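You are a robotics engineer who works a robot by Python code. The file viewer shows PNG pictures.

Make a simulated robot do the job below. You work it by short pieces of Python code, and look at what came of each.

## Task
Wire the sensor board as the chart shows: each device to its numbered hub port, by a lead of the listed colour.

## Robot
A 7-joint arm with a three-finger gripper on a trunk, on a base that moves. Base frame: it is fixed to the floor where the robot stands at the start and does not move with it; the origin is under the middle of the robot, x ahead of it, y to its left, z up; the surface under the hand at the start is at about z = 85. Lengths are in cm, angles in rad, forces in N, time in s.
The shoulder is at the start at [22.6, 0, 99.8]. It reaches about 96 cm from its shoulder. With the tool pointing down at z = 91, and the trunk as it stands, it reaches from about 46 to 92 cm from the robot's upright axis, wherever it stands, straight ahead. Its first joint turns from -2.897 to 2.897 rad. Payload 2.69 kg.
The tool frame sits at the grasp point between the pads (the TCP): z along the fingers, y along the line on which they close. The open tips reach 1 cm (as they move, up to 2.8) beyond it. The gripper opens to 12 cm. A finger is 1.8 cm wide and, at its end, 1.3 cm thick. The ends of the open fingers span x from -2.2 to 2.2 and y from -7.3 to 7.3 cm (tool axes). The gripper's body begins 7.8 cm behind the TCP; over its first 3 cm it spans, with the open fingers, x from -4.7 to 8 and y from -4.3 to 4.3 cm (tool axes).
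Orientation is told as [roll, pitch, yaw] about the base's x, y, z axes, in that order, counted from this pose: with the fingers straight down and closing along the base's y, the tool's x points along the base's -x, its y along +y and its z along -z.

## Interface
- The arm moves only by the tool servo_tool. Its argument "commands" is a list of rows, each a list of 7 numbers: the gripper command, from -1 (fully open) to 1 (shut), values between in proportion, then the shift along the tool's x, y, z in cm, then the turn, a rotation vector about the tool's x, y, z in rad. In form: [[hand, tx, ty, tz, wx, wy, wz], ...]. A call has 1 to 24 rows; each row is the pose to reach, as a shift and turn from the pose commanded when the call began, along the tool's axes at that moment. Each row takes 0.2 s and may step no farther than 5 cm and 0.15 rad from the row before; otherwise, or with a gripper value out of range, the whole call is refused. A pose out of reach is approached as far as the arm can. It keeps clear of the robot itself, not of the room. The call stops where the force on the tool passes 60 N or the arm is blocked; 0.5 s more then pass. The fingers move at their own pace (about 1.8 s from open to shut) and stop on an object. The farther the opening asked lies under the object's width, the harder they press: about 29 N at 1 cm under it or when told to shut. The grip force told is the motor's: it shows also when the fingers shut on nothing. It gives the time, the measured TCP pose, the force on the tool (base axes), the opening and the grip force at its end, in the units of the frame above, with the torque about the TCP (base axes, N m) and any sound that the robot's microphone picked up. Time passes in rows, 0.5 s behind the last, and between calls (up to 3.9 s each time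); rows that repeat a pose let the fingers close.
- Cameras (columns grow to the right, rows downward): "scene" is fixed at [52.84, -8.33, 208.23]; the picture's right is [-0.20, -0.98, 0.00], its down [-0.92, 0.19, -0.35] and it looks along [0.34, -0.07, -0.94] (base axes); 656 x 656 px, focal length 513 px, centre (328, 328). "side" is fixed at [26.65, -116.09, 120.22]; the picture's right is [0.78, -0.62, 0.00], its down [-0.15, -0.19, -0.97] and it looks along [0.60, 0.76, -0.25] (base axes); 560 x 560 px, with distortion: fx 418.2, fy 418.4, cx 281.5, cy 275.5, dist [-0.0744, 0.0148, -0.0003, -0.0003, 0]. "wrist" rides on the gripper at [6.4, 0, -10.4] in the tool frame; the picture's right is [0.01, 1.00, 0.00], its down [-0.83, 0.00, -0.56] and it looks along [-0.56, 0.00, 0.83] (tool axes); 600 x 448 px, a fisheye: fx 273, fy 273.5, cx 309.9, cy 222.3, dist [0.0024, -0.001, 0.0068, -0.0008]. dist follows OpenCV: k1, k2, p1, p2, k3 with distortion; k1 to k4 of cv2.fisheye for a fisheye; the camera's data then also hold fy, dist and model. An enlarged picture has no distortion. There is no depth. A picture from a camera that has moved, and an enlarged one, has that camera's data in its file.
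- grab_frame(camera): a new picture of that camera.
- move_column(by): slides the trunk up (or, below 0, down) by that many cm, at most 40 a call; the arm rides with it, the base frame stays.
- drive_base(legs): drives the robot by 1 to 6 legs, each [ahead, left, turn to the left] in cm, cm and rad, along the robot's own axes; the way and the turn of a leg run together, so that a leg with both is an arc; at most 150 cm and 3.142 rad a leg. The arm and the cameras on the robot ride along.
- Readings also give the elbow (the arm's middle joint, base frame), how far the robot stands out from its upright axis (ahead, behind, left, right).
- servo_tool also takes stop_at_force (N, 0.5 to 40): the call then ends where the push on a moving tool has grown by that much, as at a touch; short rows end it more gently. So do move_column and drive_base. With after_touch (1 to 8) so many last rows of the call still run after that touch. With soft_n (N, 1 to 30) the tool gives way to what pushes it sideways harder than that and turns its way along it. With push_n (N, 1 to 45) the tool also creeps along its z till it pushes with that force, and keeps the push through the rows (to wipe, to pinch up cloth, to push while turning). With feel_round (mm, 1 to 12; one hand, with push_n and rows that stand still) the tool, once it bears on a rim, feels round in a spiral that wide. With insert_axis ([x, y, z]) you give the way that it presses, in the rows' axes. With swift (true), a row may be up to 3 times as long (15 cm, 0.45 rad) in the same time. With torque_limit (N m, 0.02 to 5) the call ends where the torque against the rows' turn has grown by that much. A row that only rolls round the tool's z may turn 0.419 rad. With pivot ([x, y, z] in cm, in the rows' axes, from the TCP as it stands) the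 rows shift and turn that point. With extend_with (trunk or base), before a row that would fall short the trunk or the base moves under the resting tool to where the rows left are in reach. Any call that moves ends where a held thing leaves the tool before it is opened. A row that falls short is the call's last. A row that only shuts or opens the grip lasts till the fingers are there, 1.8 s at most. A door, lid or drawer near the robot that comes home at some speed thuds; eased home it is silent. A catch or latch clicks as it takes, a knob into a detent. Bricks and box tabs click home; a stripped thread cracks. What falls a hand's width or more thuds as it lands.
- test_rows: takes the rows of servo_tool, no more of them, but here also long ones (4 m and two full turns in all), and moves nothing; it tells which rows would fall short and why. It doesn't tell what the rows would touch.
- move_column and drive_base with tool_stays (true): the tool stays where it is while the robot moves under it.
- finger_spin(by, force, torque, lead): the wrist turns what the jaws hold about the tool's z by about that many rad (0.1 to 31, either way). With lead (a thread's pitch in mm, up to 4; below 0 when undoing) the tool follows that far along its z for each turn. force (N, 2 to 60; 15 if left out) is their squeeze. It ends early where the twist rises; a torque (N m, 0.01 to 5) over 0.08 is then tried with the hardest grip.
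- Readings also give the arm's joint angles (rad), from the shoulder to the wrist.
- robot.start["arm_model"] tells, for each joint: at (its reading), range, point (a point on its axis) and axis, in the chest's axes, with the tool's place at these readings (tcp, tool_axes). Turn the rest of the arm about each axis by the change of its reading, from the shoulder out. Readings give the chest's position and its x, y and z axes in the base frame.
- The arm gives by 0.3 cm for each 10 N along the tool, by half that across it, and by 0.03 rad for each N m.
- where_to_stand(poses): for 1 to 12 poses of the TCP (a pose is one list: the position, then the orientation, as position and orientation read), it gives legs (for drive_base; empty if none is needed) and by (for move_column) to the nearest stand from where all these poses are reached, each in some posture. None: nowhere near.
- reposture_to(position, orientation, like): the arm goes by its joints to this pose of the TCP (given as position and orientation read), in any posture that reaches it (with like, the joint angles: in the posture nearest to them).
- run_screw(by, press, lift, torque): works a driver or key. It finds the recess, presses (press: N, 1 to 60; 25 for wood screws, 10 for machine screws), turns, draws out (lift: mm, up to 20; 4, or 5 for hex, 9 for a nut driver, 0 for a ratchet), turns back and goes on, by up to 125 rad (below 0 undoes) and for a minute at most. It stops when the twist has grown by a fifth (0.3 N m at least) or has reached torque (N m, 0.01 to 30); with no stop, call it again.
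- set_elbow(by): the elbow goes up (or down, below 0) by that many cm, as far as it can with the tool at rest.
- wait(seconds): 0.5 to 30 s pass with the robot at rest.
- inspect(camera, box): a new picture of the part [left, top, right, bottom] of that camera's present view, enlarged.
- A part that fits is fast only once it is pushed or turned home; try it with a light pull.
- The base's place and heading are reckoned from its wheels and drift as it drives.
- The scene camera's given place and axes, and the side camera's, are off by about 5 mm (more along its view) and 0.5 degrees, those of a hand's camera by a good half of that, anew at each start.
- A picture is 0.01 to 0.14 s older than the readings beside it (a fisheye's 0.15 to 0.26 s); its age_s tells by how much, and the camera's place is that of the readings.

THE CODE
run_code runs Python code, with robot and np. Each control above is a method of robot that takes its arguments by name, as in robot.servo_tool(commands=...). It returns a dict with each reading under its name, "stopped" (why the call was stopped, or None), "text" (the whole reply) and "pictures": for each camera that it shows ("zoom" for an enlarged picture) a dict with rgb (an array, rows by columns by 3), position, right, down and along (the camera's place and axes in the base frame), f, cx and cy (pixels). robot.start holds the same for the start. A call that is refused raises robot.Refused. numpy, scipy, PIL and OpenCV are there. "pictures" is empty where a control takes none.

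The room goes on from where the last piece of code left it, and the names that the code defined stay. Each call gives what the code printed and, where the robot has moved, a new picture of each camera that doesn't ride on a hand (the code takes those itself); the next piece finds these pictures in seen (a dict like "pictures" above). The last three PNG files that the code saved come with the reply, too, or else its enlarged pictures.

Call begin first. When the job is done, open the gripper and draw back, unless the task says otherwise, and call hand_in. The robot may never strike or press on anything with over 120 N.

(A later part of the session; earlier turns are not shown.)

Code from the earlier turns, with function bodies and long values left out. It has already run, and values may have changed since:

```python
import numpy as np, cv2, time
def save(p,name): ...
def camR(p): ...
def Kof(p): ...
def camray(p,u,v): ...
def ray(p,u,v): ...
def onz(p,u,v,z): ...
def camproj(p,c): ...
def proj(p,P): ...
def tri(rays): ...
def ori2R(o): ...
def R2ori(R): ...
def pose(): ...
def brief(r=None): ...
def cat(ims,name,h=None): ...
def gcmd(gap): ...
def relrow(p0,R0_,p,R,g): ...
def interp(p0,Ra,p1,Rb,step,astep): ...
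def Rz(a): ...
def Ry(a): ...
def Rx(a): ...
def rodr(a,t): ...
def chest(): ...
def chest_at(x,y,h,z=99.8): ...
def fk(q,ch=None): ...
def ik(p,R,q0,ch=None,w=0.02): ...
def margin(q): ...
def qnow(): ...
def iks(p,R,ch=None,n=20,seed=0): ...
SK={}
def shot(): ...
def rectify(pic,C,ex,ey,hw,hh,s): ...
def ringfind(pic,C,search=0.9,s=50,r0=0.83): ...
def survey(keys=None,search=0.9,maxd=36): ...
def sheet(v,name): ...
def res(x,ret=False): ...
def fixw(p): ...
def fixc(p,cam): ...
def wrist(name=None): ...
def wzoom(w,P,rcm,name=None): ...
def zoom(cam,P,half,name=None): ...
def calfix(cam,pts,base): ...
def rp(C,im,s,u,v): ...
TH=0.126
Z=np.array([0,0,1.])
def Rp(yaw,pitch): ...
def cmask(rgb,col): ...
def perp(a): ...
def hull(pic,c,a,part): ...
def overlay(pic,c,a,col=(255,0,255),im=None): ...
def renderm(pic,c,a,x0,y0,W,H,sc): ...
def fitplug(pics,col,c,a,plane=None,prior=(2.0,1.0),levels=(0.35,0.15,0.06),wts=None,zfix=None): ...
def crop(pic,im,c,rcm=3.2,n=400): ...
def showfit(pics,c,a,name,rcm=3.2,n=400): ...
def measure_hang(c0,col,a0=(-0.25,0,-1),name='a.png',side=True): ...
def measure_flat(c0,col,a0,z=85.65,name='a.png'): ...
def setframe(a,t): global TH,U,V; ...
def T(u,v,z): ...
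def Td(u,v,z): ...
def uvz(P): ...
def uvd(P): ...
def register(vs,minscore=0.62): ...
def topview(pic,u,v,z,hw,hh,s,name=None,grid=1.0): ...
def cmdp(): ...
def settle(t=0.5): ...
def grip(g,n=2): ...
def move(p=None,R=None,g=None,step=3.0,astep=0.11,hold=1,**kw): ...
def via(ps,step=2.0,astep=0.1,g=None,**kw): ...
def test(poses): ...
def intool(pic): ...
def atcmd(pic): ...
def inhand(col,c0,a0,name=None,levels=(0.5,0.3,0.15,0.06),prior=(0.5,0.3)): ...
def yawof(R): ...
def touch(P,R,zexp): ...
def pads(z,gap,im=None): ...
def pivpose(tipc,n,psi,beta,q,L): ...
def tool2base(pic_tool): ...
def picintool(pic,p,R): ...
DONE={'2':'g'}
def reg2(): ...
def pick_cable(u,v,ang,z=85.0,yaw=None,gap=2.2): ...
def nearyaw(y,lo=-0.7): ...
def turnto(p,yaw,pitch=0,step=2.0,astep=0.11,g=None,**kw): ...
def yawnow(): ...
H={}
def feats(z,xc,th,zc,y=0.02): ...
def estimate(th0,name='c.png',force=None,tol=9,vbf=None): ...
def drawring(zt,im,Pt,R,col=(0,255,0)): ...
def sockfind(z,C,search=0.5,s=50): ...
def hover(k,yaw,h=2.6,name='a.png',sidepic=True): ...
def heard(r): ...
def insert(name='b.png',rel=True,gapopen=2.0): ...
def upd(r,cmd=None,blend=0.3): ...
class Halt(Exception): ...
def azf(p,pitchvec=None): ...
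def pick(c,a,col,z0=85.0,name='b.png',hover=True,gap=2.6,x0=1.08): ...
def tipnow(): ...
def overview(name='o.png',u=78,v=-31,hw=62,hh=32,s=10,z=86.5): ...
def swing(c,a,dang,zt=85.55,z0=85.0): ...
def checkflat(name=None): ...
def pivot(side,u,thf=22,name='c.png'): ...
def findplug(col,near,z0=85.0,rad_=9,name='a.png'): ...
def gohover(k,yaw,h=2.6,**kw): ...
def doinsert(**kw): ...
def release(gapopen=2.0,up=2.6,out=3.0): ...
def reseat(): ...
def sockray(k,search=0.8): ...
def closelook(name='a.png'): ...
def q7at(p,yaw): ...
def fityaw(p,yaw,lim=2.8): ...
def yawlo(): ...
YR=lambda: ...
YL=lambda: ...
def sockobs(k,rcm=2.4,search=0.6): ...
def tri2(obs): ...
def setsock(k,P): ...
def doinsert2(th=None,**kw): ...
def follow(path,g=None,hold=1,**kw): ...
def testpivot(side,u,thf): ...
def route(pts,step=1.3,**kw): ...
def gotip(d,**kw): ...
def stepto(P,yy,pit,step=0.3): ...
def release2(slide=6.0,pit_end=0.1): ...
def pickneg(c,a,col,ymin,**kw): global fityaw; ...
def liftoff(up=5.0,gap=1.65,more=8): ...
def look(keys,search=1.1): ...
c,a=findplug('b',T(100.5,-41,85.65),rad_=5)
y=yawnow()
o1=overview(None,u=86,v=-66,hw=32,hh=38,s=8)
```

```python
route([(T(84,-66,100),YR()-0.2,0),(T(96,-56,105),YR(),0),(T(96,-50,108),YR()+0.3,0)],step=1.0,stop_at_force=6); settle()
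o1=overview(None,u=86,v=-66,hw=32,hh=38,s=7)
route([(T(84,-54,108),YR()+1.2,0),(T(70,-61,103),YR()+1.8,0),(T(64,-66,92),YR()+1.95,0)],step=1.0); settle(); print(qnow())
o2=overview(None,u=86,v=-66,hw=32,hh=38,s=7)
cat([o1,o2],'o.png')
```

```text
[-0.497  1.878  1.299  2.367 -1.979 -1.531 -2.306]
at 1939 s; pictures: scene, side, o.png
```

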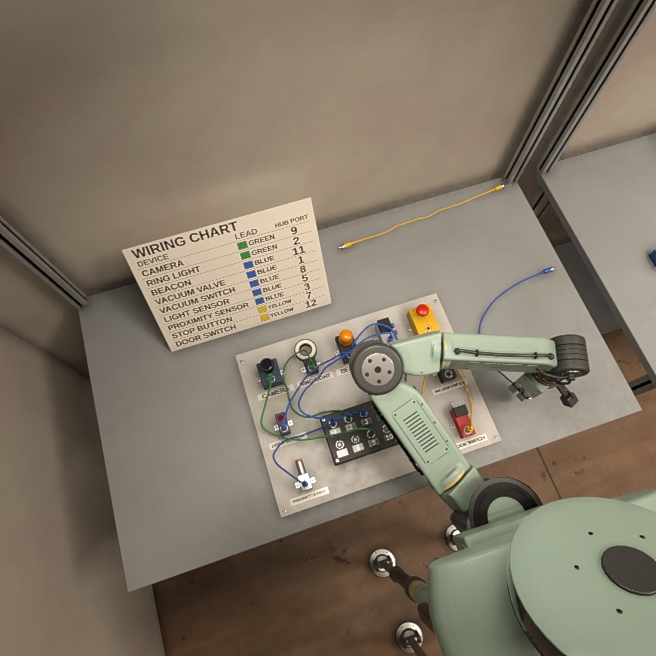

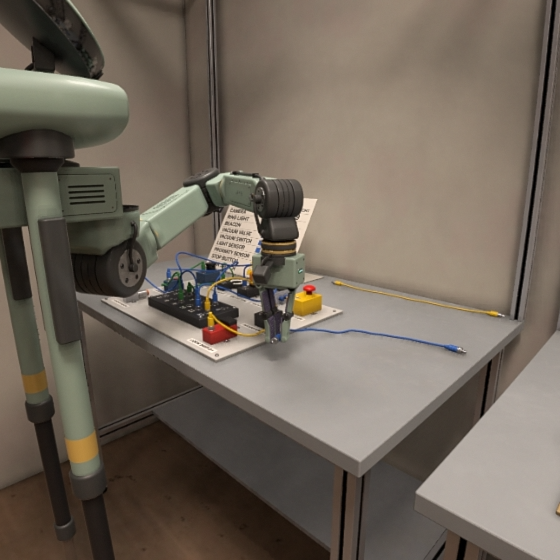

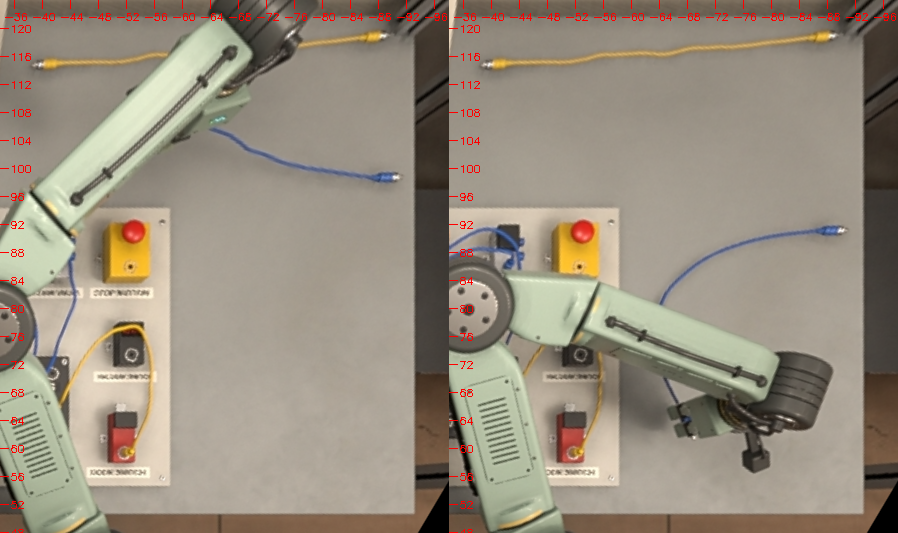

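```python
route([(T(72,-62,104),YR()+1.3,0),(T(88,-50,110),YR()+0.5,0),(T(96,-40,111),YR()+0.1,0),(T(94,-34,111),YR()+0.1,0)],step=1.1); settle()
o1=overview(None,u=86,v=-66,hw=32,hh=38,s=7)
route([(T(90,-48,112),YR()+0.6,0),(T(80,-62,111),YR()+1.4,0),(T(66,-69,104),YR()+1.8,0),(T(60,-70,92),YR()+1.8,0)],step=1.0); settle(); print(qnow())
o2=overview(None,u=86,v=-66,hw=32,hh=38,s=7)
cat([o1,o2],'o.png')
```

```text
[-0.304  1.85   1.302  2.358 -1.951 -1.553 -2.34 ]
at 1968 s; pictures: scene, side, o.png
```

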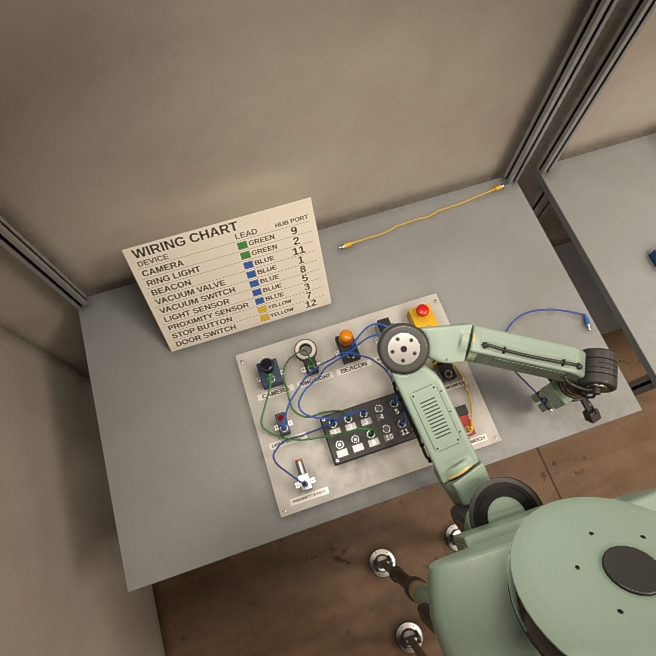

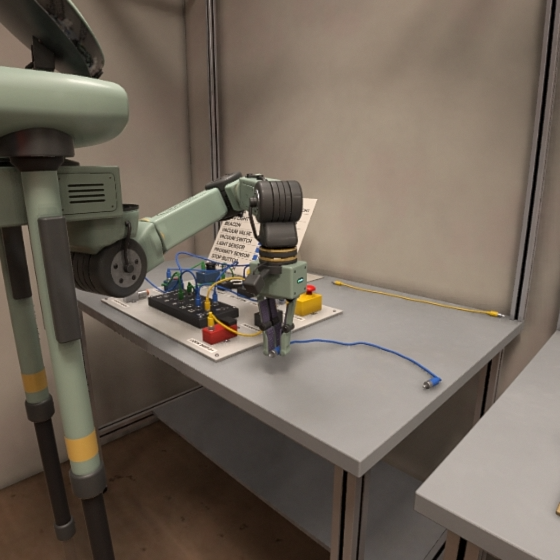

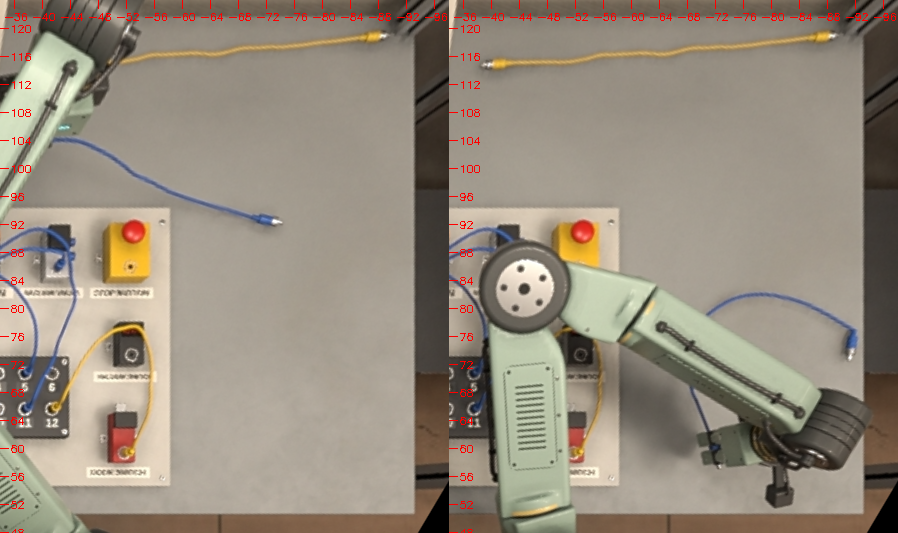

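```python
route([(T(70,-62,97),YR()+1.6,0),(T(78,-60,101),YR()+0.8,0)],step=0.9); settle()
o1=overview(None,u=80,v=-66,hw=32,hh=32,s=8)
route([(T(81,-61,99),YR()-0.3,0),(T(80,-64,92),YR(),0)],step=0.8); settle()
o2=overview(None,u=80,v=-66,hw=32,hh=32,s=8)
cat([o1,o2],'o.png'); checkflat('c.png')
```

```text
check [0.988 0.006 2.238] [ 0.999 -0.043 -0.   ] [0.94] gap 1.28
at 1985 s; pictures: scene, side, o.png, c.png
```

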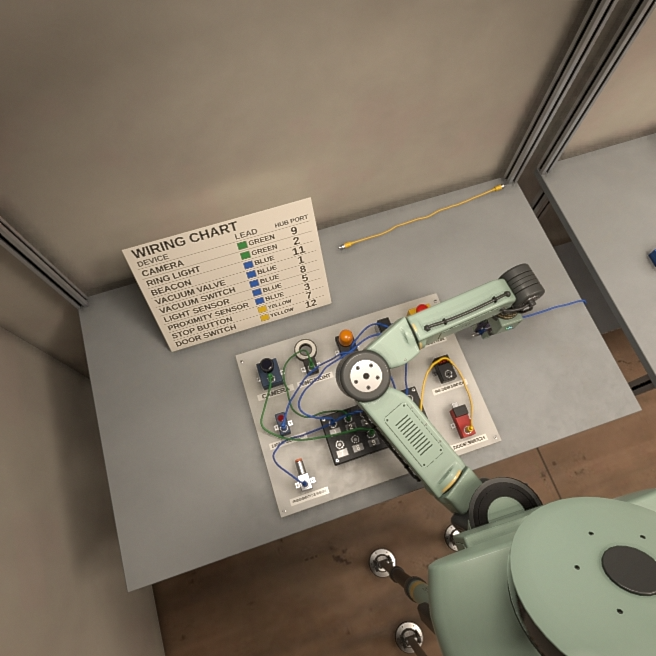

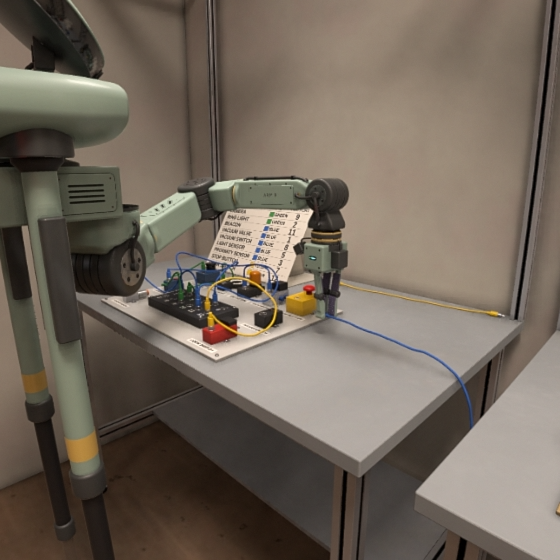

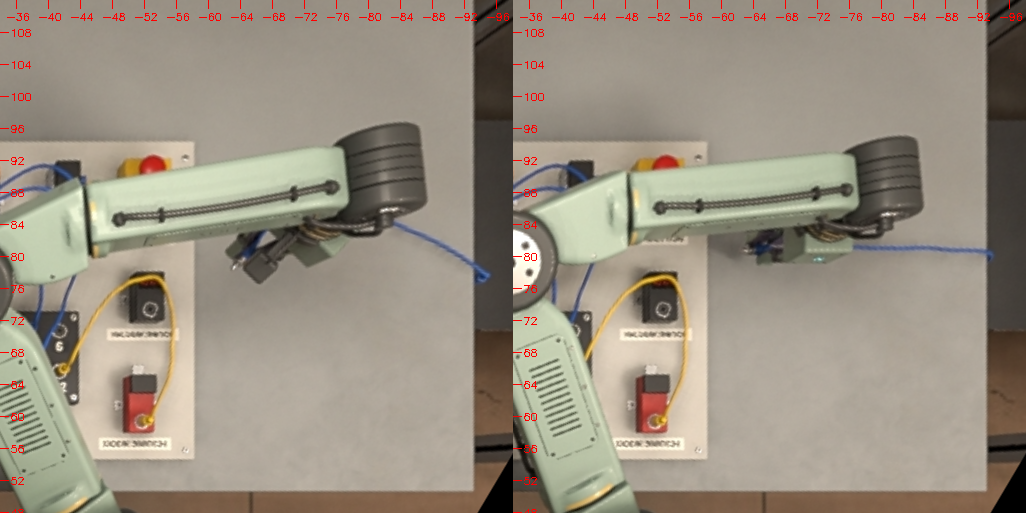

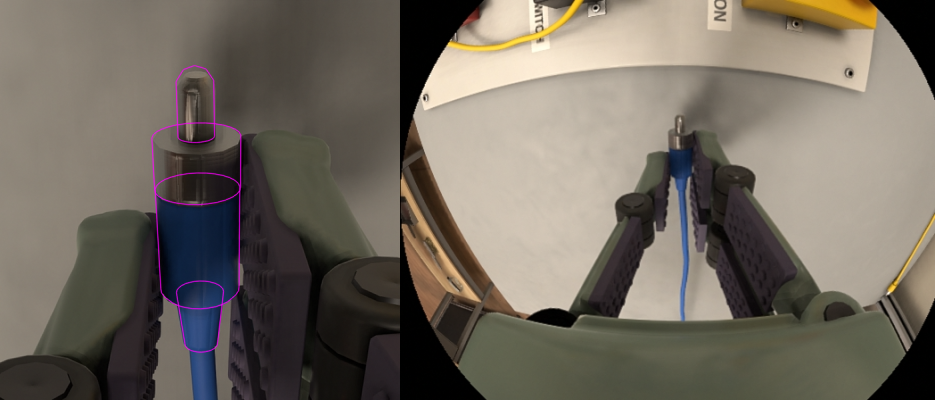

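```python
print(testpivot('R',79.8,18))
pivot('R',79.8,thf=18); brief()
route([(T(79,-59,102),YR(),-0.15)],step=0.8)
for yaw in (YR(),YR()+0.5,TH-0.5,TH):
    Ri=Rp(yaw,-H['th']); print(round(yaw,2),test([(SK['vsw']+Z*7-Ri@H['tip'],Ri),(SK['vsw']-Z*2-Ri@H['tip'],Ri)])['text'][:120])
cat([zoom('scene',SK['vsw'],45),zoom('side',SK['vsw']+Z*3,45)],'a.png',600)
```

```text
every row is in reach
check [0.982 0.007 2.238] [ 0.999 -0.042 -0.   ] [0.89] gap 1.28
pivot F [2.1, -5.1, 0.6] [1.0, -2.4, 1.0]
gap 1.28 16.5
boundary 260.5 cone base 394.5 theta meas 15.0 used 15.0 c [0.791 0.02  2.365] tip [1.387 0.02  4.587]
t 2004.6 p [86.65, -47.96, 94.01] o [-0.002, -0.314, -1.44] F [0.2, -1.1, -0.3] T [0.03, 0.01, 0.02] gap 1.28 gf 16.5 stop None
-1.44 every row is in reach
-0.94 every row is in reach
-0.37 every row is in reach
0.13 every row is in reach
at 2007 s; pictures: scene, side, b2.png, c.png, a.png
```

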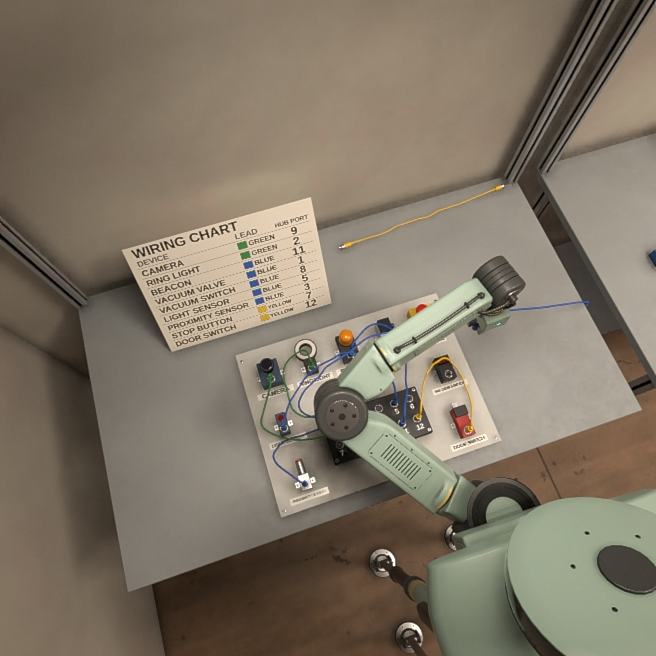

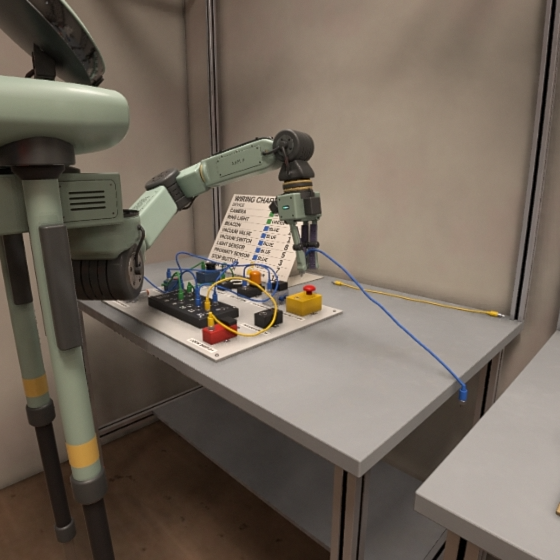

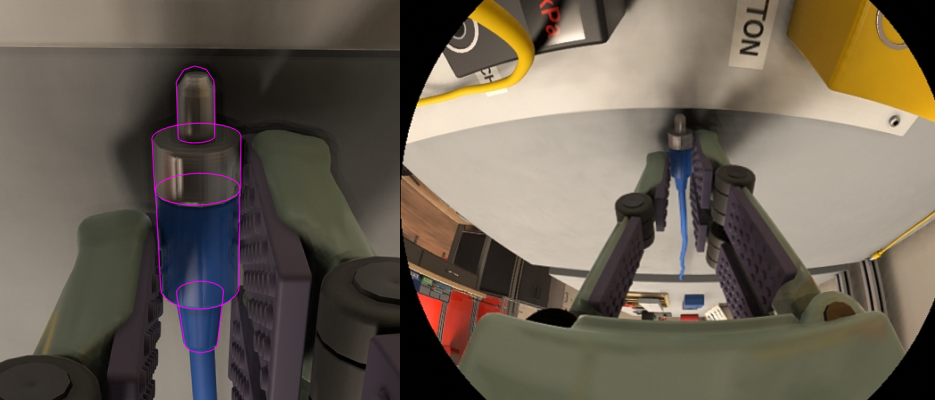

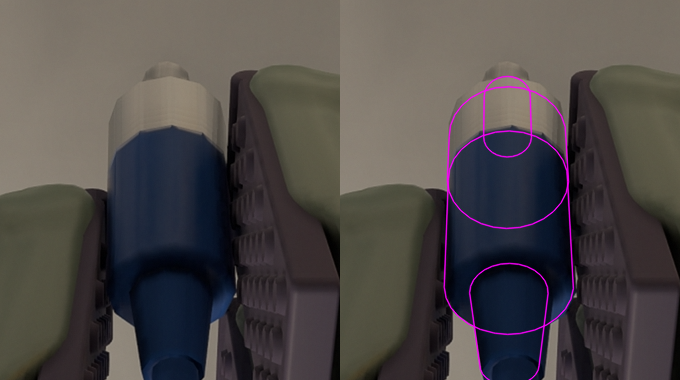

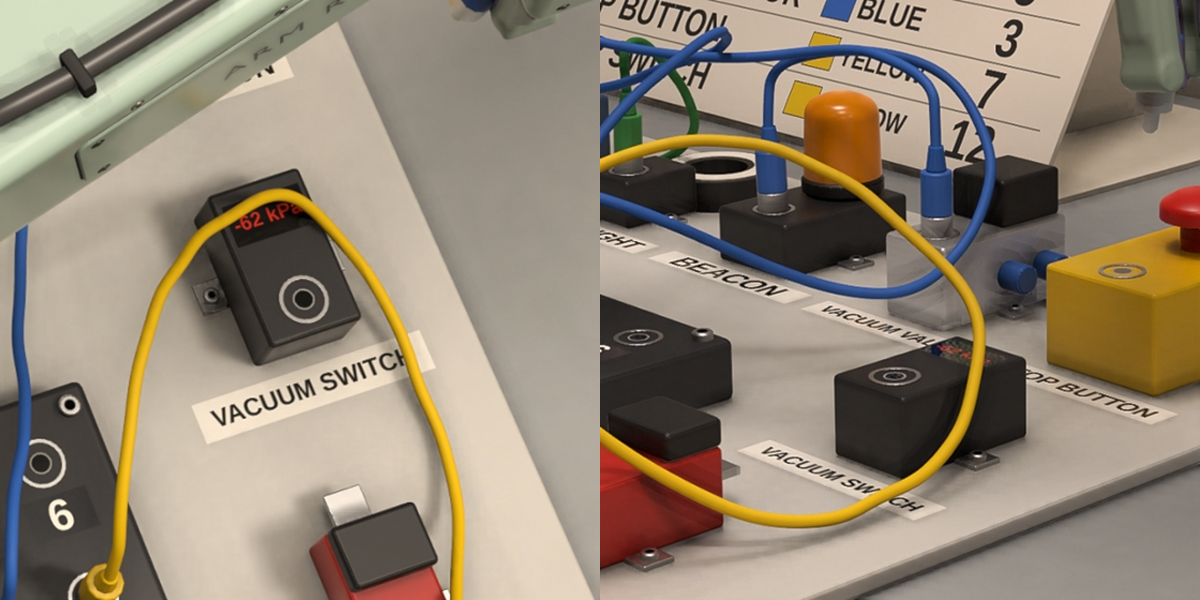

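```python
grip(1,2); YV=YR()+0.12
route([(T(74,-48,106),YV,-0.1)],step=0.7,stop_at_force=6); settle()
estimate(15,tol=5,name=None)
route([(T(73,-52.5,103),YV,-H['th'])],step=0.7,stop_at_force=6)
gohover('vsw',YV); closelook('z.png')
```

```text
boundary 259.5 cone base 396.5 theta meas 16.4 used 16.4 c [0.801 0.02  2.364] tip [1.45  0.02  4.571]
boundary 260.5 cone base 396.5 theta meas 15.9 used 15.9 c [0.79  0.02  2.365] tip [1.421 0.02  4.576]
socket vsw offset [0.082 0.009] score 0.93
t 2021.3 p [78.77, -41.59, 96.22] o [0.001, -0.279, -1.319] F [-0.3, 0.5, -0.5] T [0.0, -0.03, 0.02] gap 1.28 gf 28.7 stop None
[-1.134  1.676  1.089  2.351 -2.028 -1.552  0.122]
at 2022 s; pictures: scene, side, c.png, a.png, z.png
```

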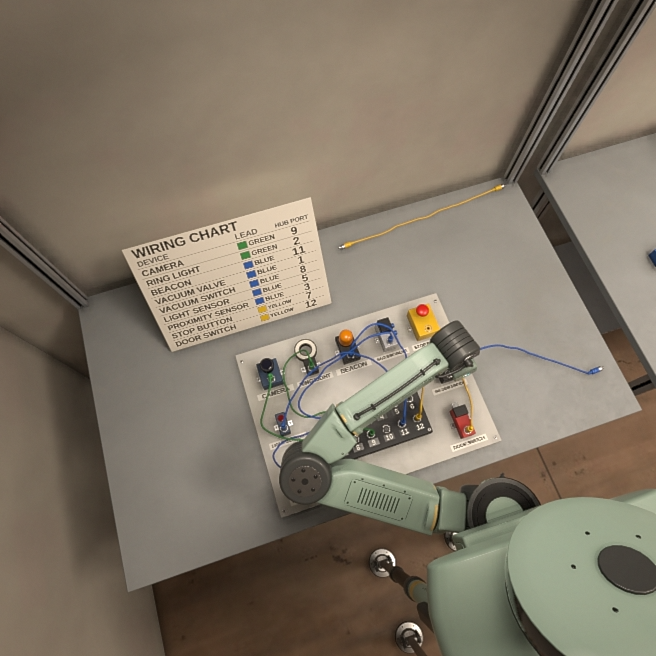

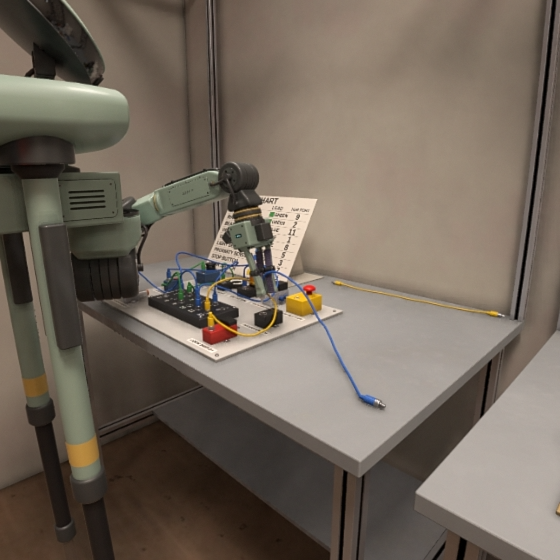

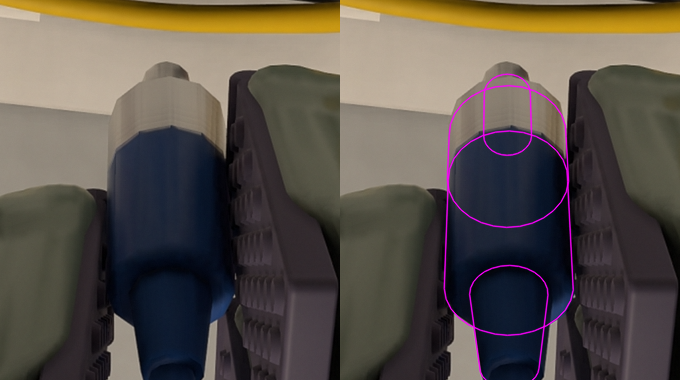

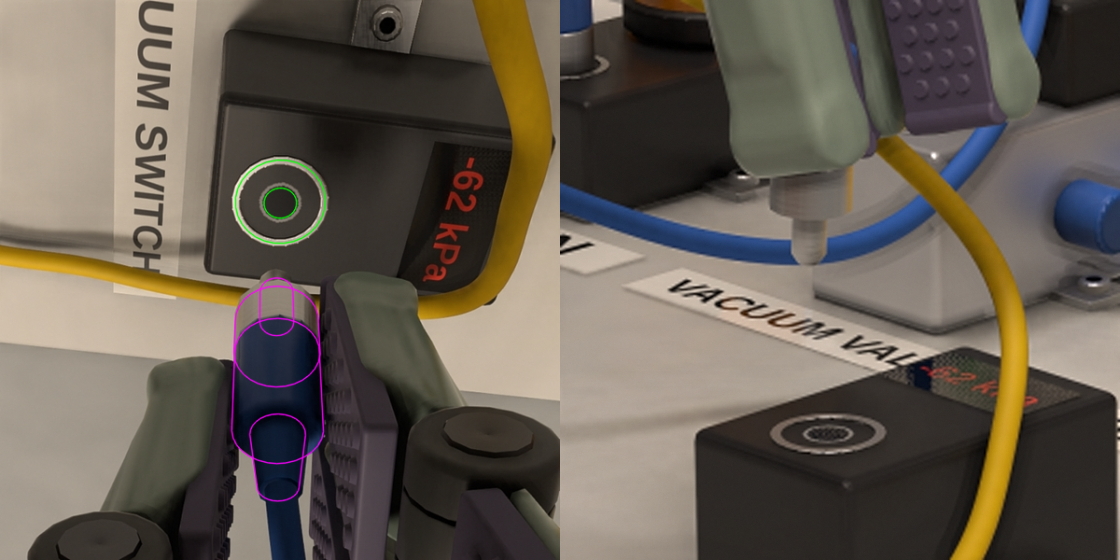

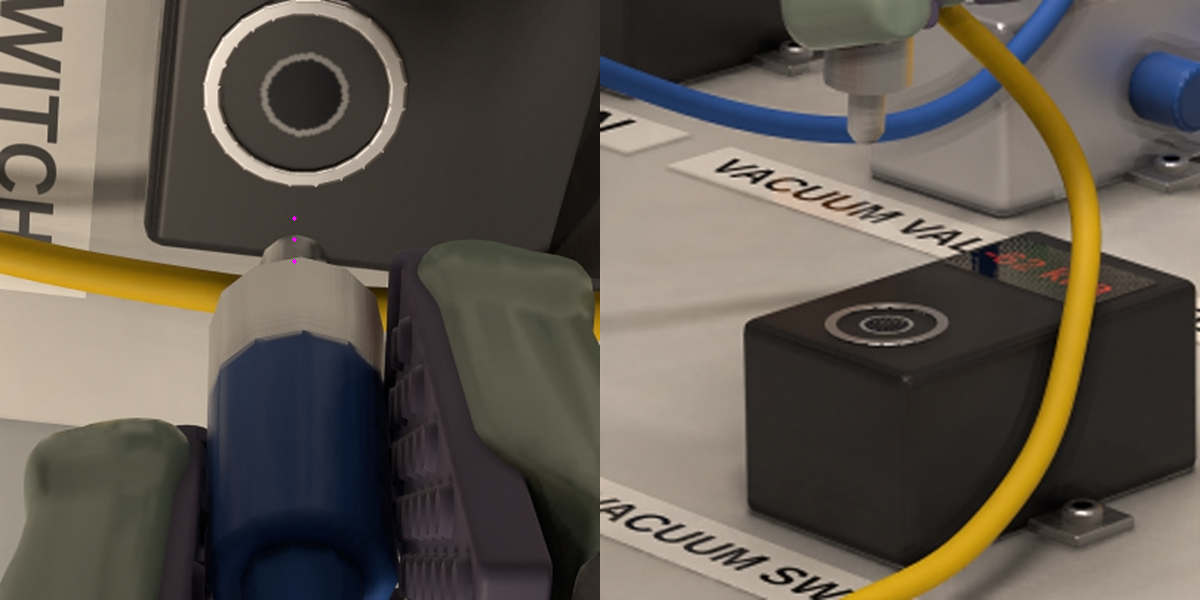

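```python
xh=Rz(YV)@np.array([-1.,0,0]); H['tgt']=H['tgt']-xh*0.1
ok=doinsert2(th=17.5,rel=False); print(qnow())
```

```text
boundary 260.5 cone base 396.5 theta meas 15.9 used 17.5 c [0.791 0.02  2.364] tip [1.482 0.02  4.557]
  d 0.35 tip 0.38 F [ 0.1 -0.1 -0.1] []
  d -0.45 tip -0.35 F [-0.6 -0.8  2.1] []
  d -1.0 tip -0.68 F [-0.1 -0.4  8.6] []
  d -1.55 tip -1.22 F [-0.2 -0.3  9.6] ['heard: snap']
  d -1.9 tip -1.23 F [-0.3 -1.5 18.7] []
  d -1.07 tip -1.22 F [ 0.1 -0.2 -3.4] []
snap pull -3.4 depth -1.23 lateral fix [0. 0.]
  d -1.3 tip -1.22 F [-0.4  0.1  2.6] []
OK {'2': 'g', 'ring': 'g', '1': 'b', 'valve': 'b', '3': 'b', 'prox': 'b', '12': 'y', 'door': 'y', '5': 'b', 'light': 'b', 'cam': 'g', '9': 'g', '11': 'b', 'beacon': 'b'}
[-1.159  1.602  1.183  2.4   -1.929 -1.501  0.136]
at 2034 s; pictures: scene, side, b.png
```

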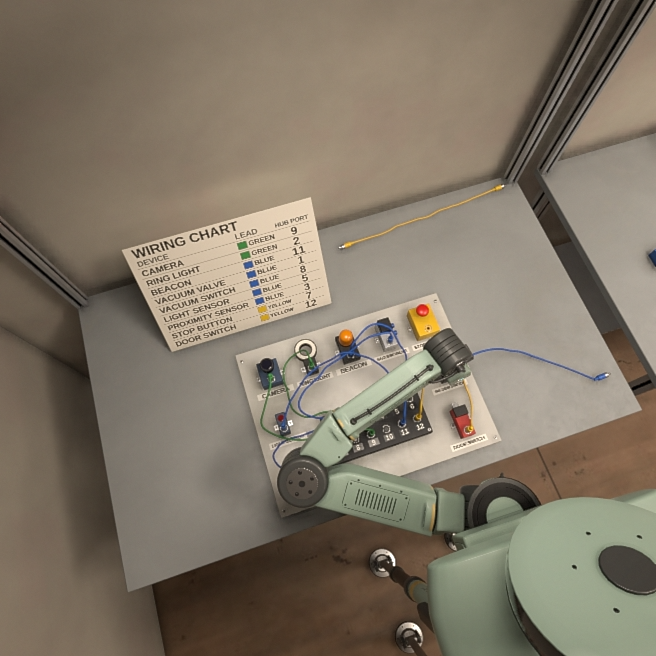

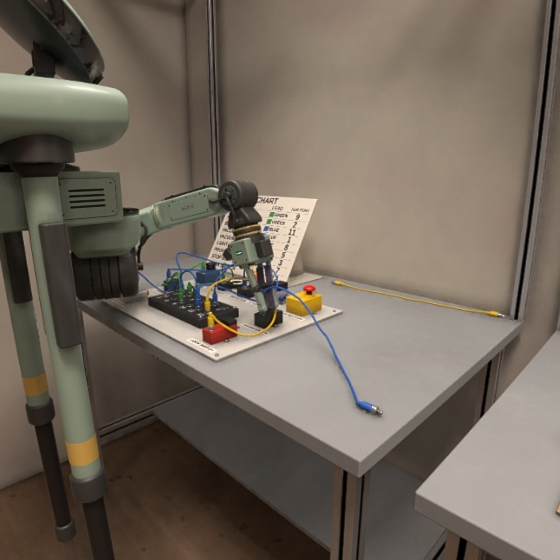

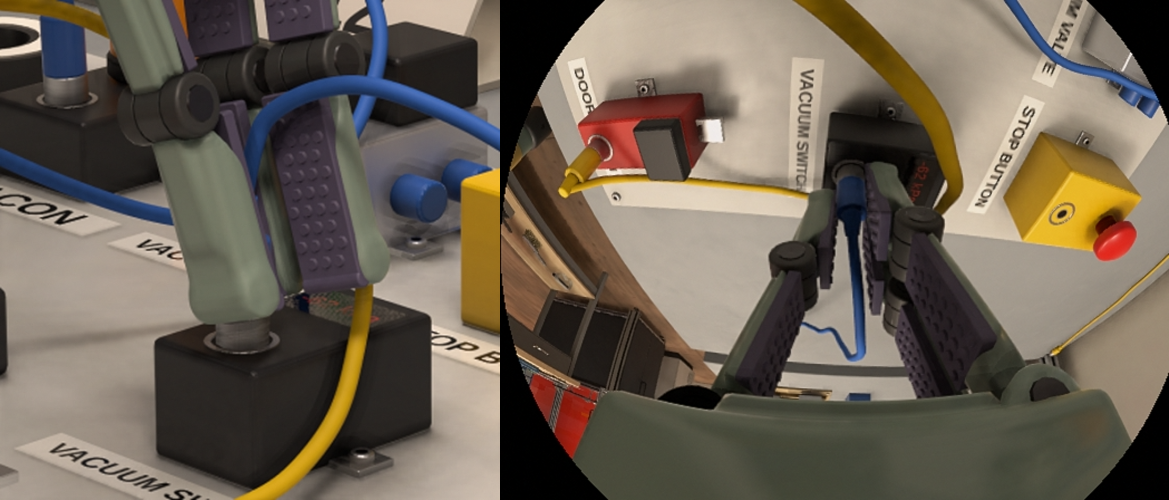

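```python
liftoff(up=5.0,gap=1.8,more=9); print(DONE)
route([(T(68,-72,105),TH-0.3,0),(T(62,-85,96.5),TH+0.5,0)],step=2.0,g=gcmd(5.5)); settle(); print(qnow())
c,a=findplug('b',T(60,-88.5,85.65),rad_=6)
print(fityaw(c,np.arctan2(-a[1],-a[0])))
```

```text
{'2': 'g', 'ring': 'g', '1': 'b', 'valve': 'b', '3': 'b', 'prox': 'b', '12': 'y', 'door': 'y', '5': 'b', 'light': 'b', 'cam': 'g', '9': 'g', '11': 'b', 'beacon': 'b', 'vsw': 'b'}
[ 0.096  1.967  1.41   1.847 -1.991 -1.606 -2.506]
found [ 60.945 -88.439  85.649] [-0.004 -1.    -0.001] [0.87]
(np.float64(-4.58609888776859), np.float64(-4.58609888776859))
at 2051 s; pictures: scene, side, a.png
```

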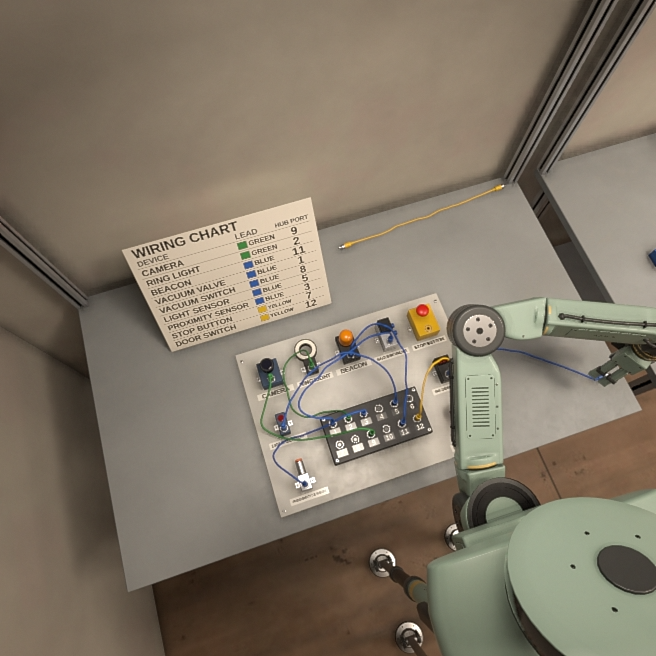

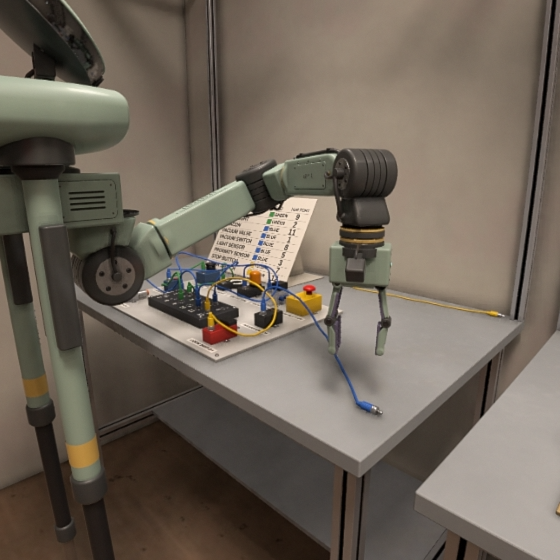

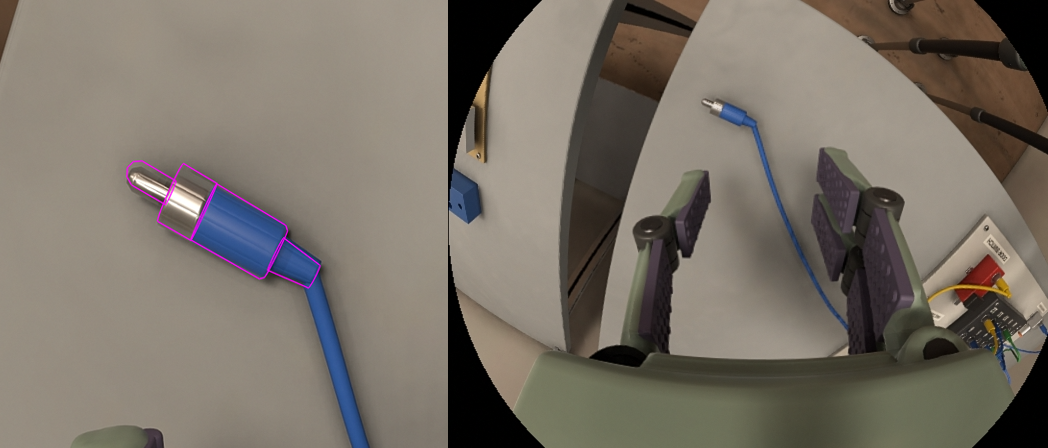

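```python
pick(c,a,'b'); grip(1,2); y=yawnow(); print(y,qnow())
route([(T(72,-84,93),y+0.8,0),(T(86,-80,93),y+1.8,0)],step=1.1)
route([(T(90,-72,93),YR()-0.3,0),(T(84,-67,92),YR(),0),(T(79.8,-64.5,92),YR(),0)],step=1.0); settle()
checkflat('c.png')
cat([overview(None,u=80,v=-66,hw=32,hh=32,s=8),zoom('side',T(72,-66,90),100)],'o.png')
```

```text
flat [ 61.056 -88.413  85.65 ] [ 0.001 -1.    -0.005] [0.84]
zq 2.32 gap 1.3 gf 7.0 [0.0, -0.07, 0.28] yaw off 0.0
in hand [1.093 0.024 2.316] [1.    0.001 0.   ] [0.83] gap 1.3
-4.580354292383534 [ 0.199  1.698  1.382  1.848 -1.745 -1.717  2.615]
check [1.085 0.021 2.316] [ 1.    -0.028  0.   ] [0.88] gap 1.26
at 2082 s; pictures: scene, side, b.png, c.png, o.png
```

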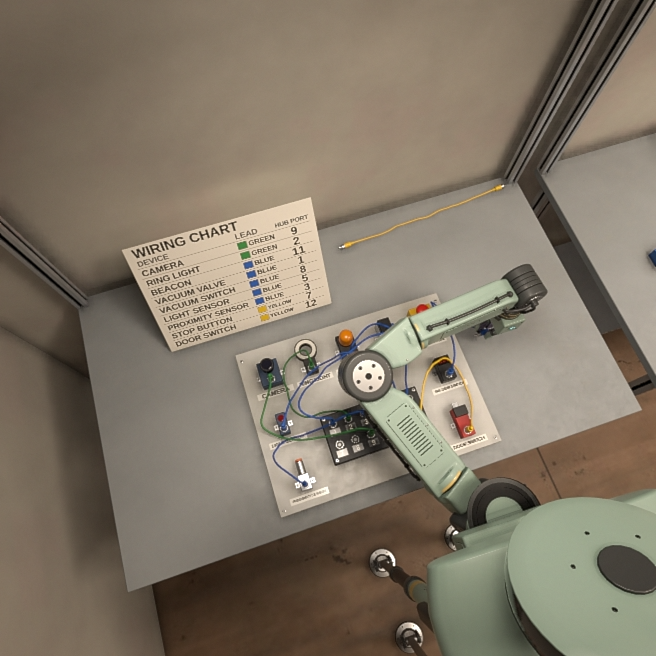

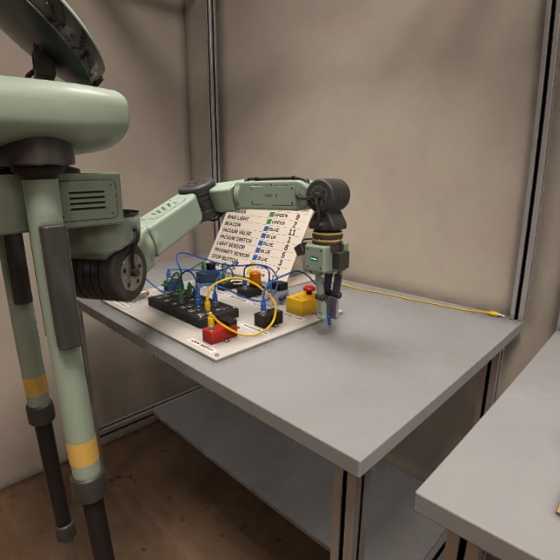

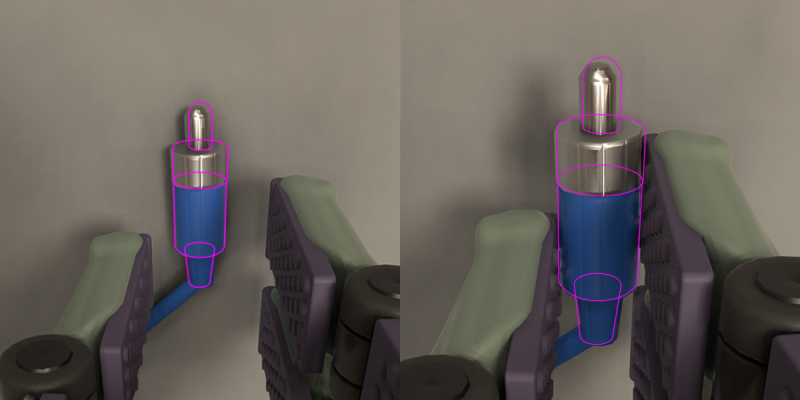

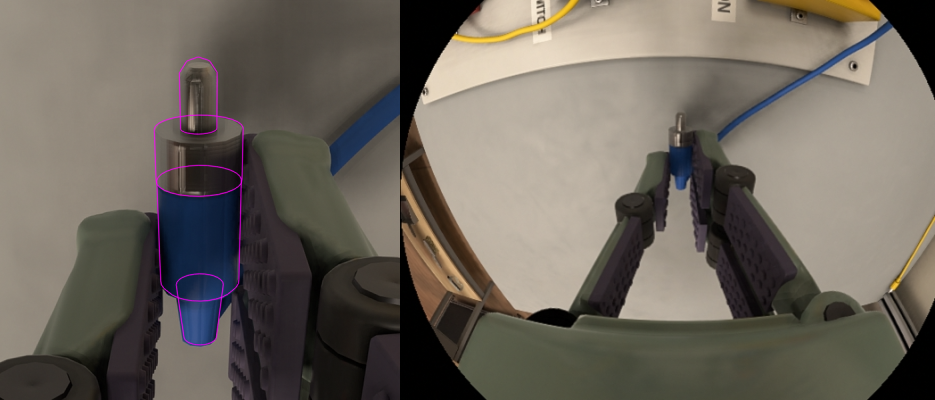

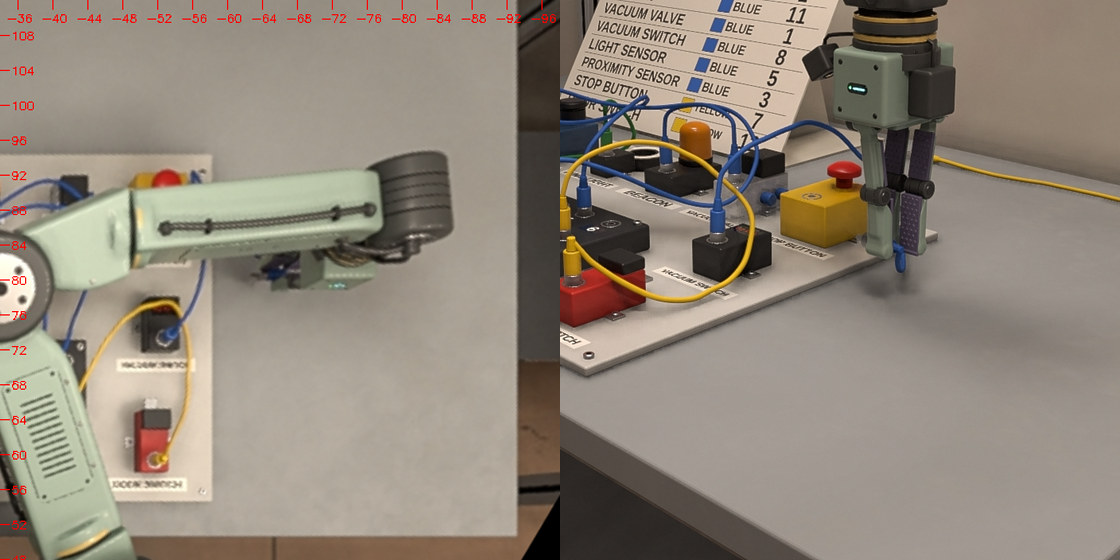

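```python
route([(T(82,-74,94),YR()-0.6,0),(T(80,-85,93),YR()-1.8,0)],step=1.1)
route([(T(68,-86,91),-4.2,0),(T(57,-82,89.6),-4.65,0)],step=1.0); settle()
o1=zoom('side',T(66,-68,90),120)
route([(T(58,-72,89.3),-4.3,0),(T(66,-68,89.3),-3.5,0)],step=0.8); settle()
o2=zoom('side',T(66,-68,90),120)
cat([o1,o2,wrist()],'o.png',560)
```

```text
at 2100 s; pictures: scene, side, o.png
```

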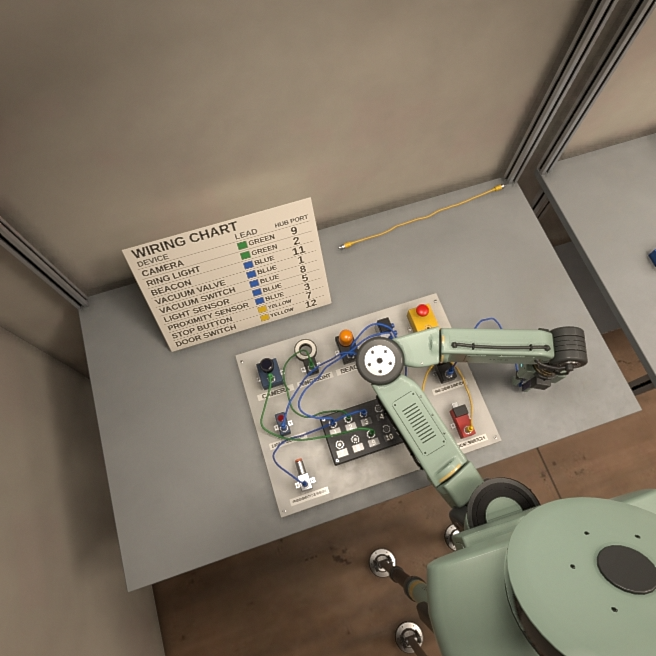

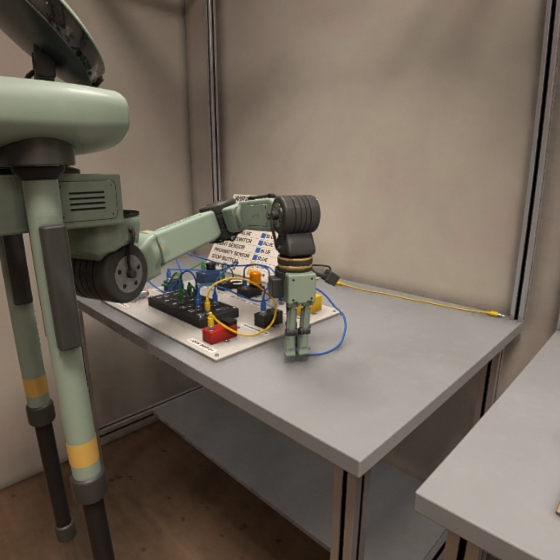

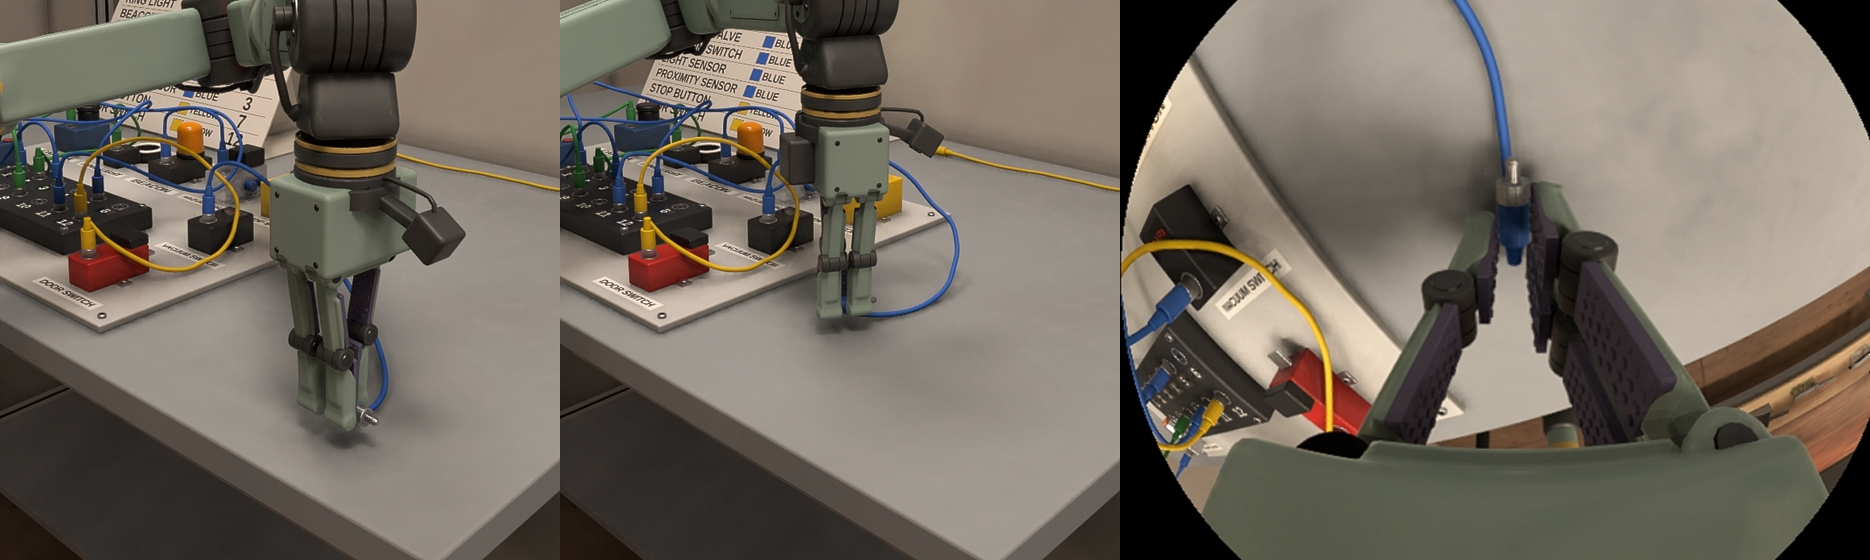

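```python
route([(T(58,-76,93),-4.3,0),(T(50,-80,96),-4.9,0)],step=0.9,stop_at_force=5); brief(); print(qnow())
r=route([(T(44.5,-79,96),-5.0,0)],step=0.5,stop_at_force=5); brief(); settle(); print(qnow())
cat([zoom('side',T(60,-66,92),150),overview(None,u=68,v=-66,hw=30,hh=30,s=9)],'o.png',600)
```

```text
t 2109.8 p [59.73, -72.2, 96.08] o [0.0, 0.002, 1.382] F [-0.8, 0.7, 0.3] T [0.0, 0.03, -0.01] gap 1.32 gf 26.8 stop None
[ 0.206  1.794  1.215  2.14  -1.955 -1.737  2.587]
t 2112.6 p [54.24, -72.03, 95.96] o [0.004, 0.003, 1.284] F [-0.3, -0.6, -0.2] T [0.01, -0.02, -0.01] gap 1.32 gf 26.2 stop None
[ 0.307  1.824  1.204  2.192 -1.995 -1.702  2.527]
at 2113 s; pictures: scene, side, o.png
```

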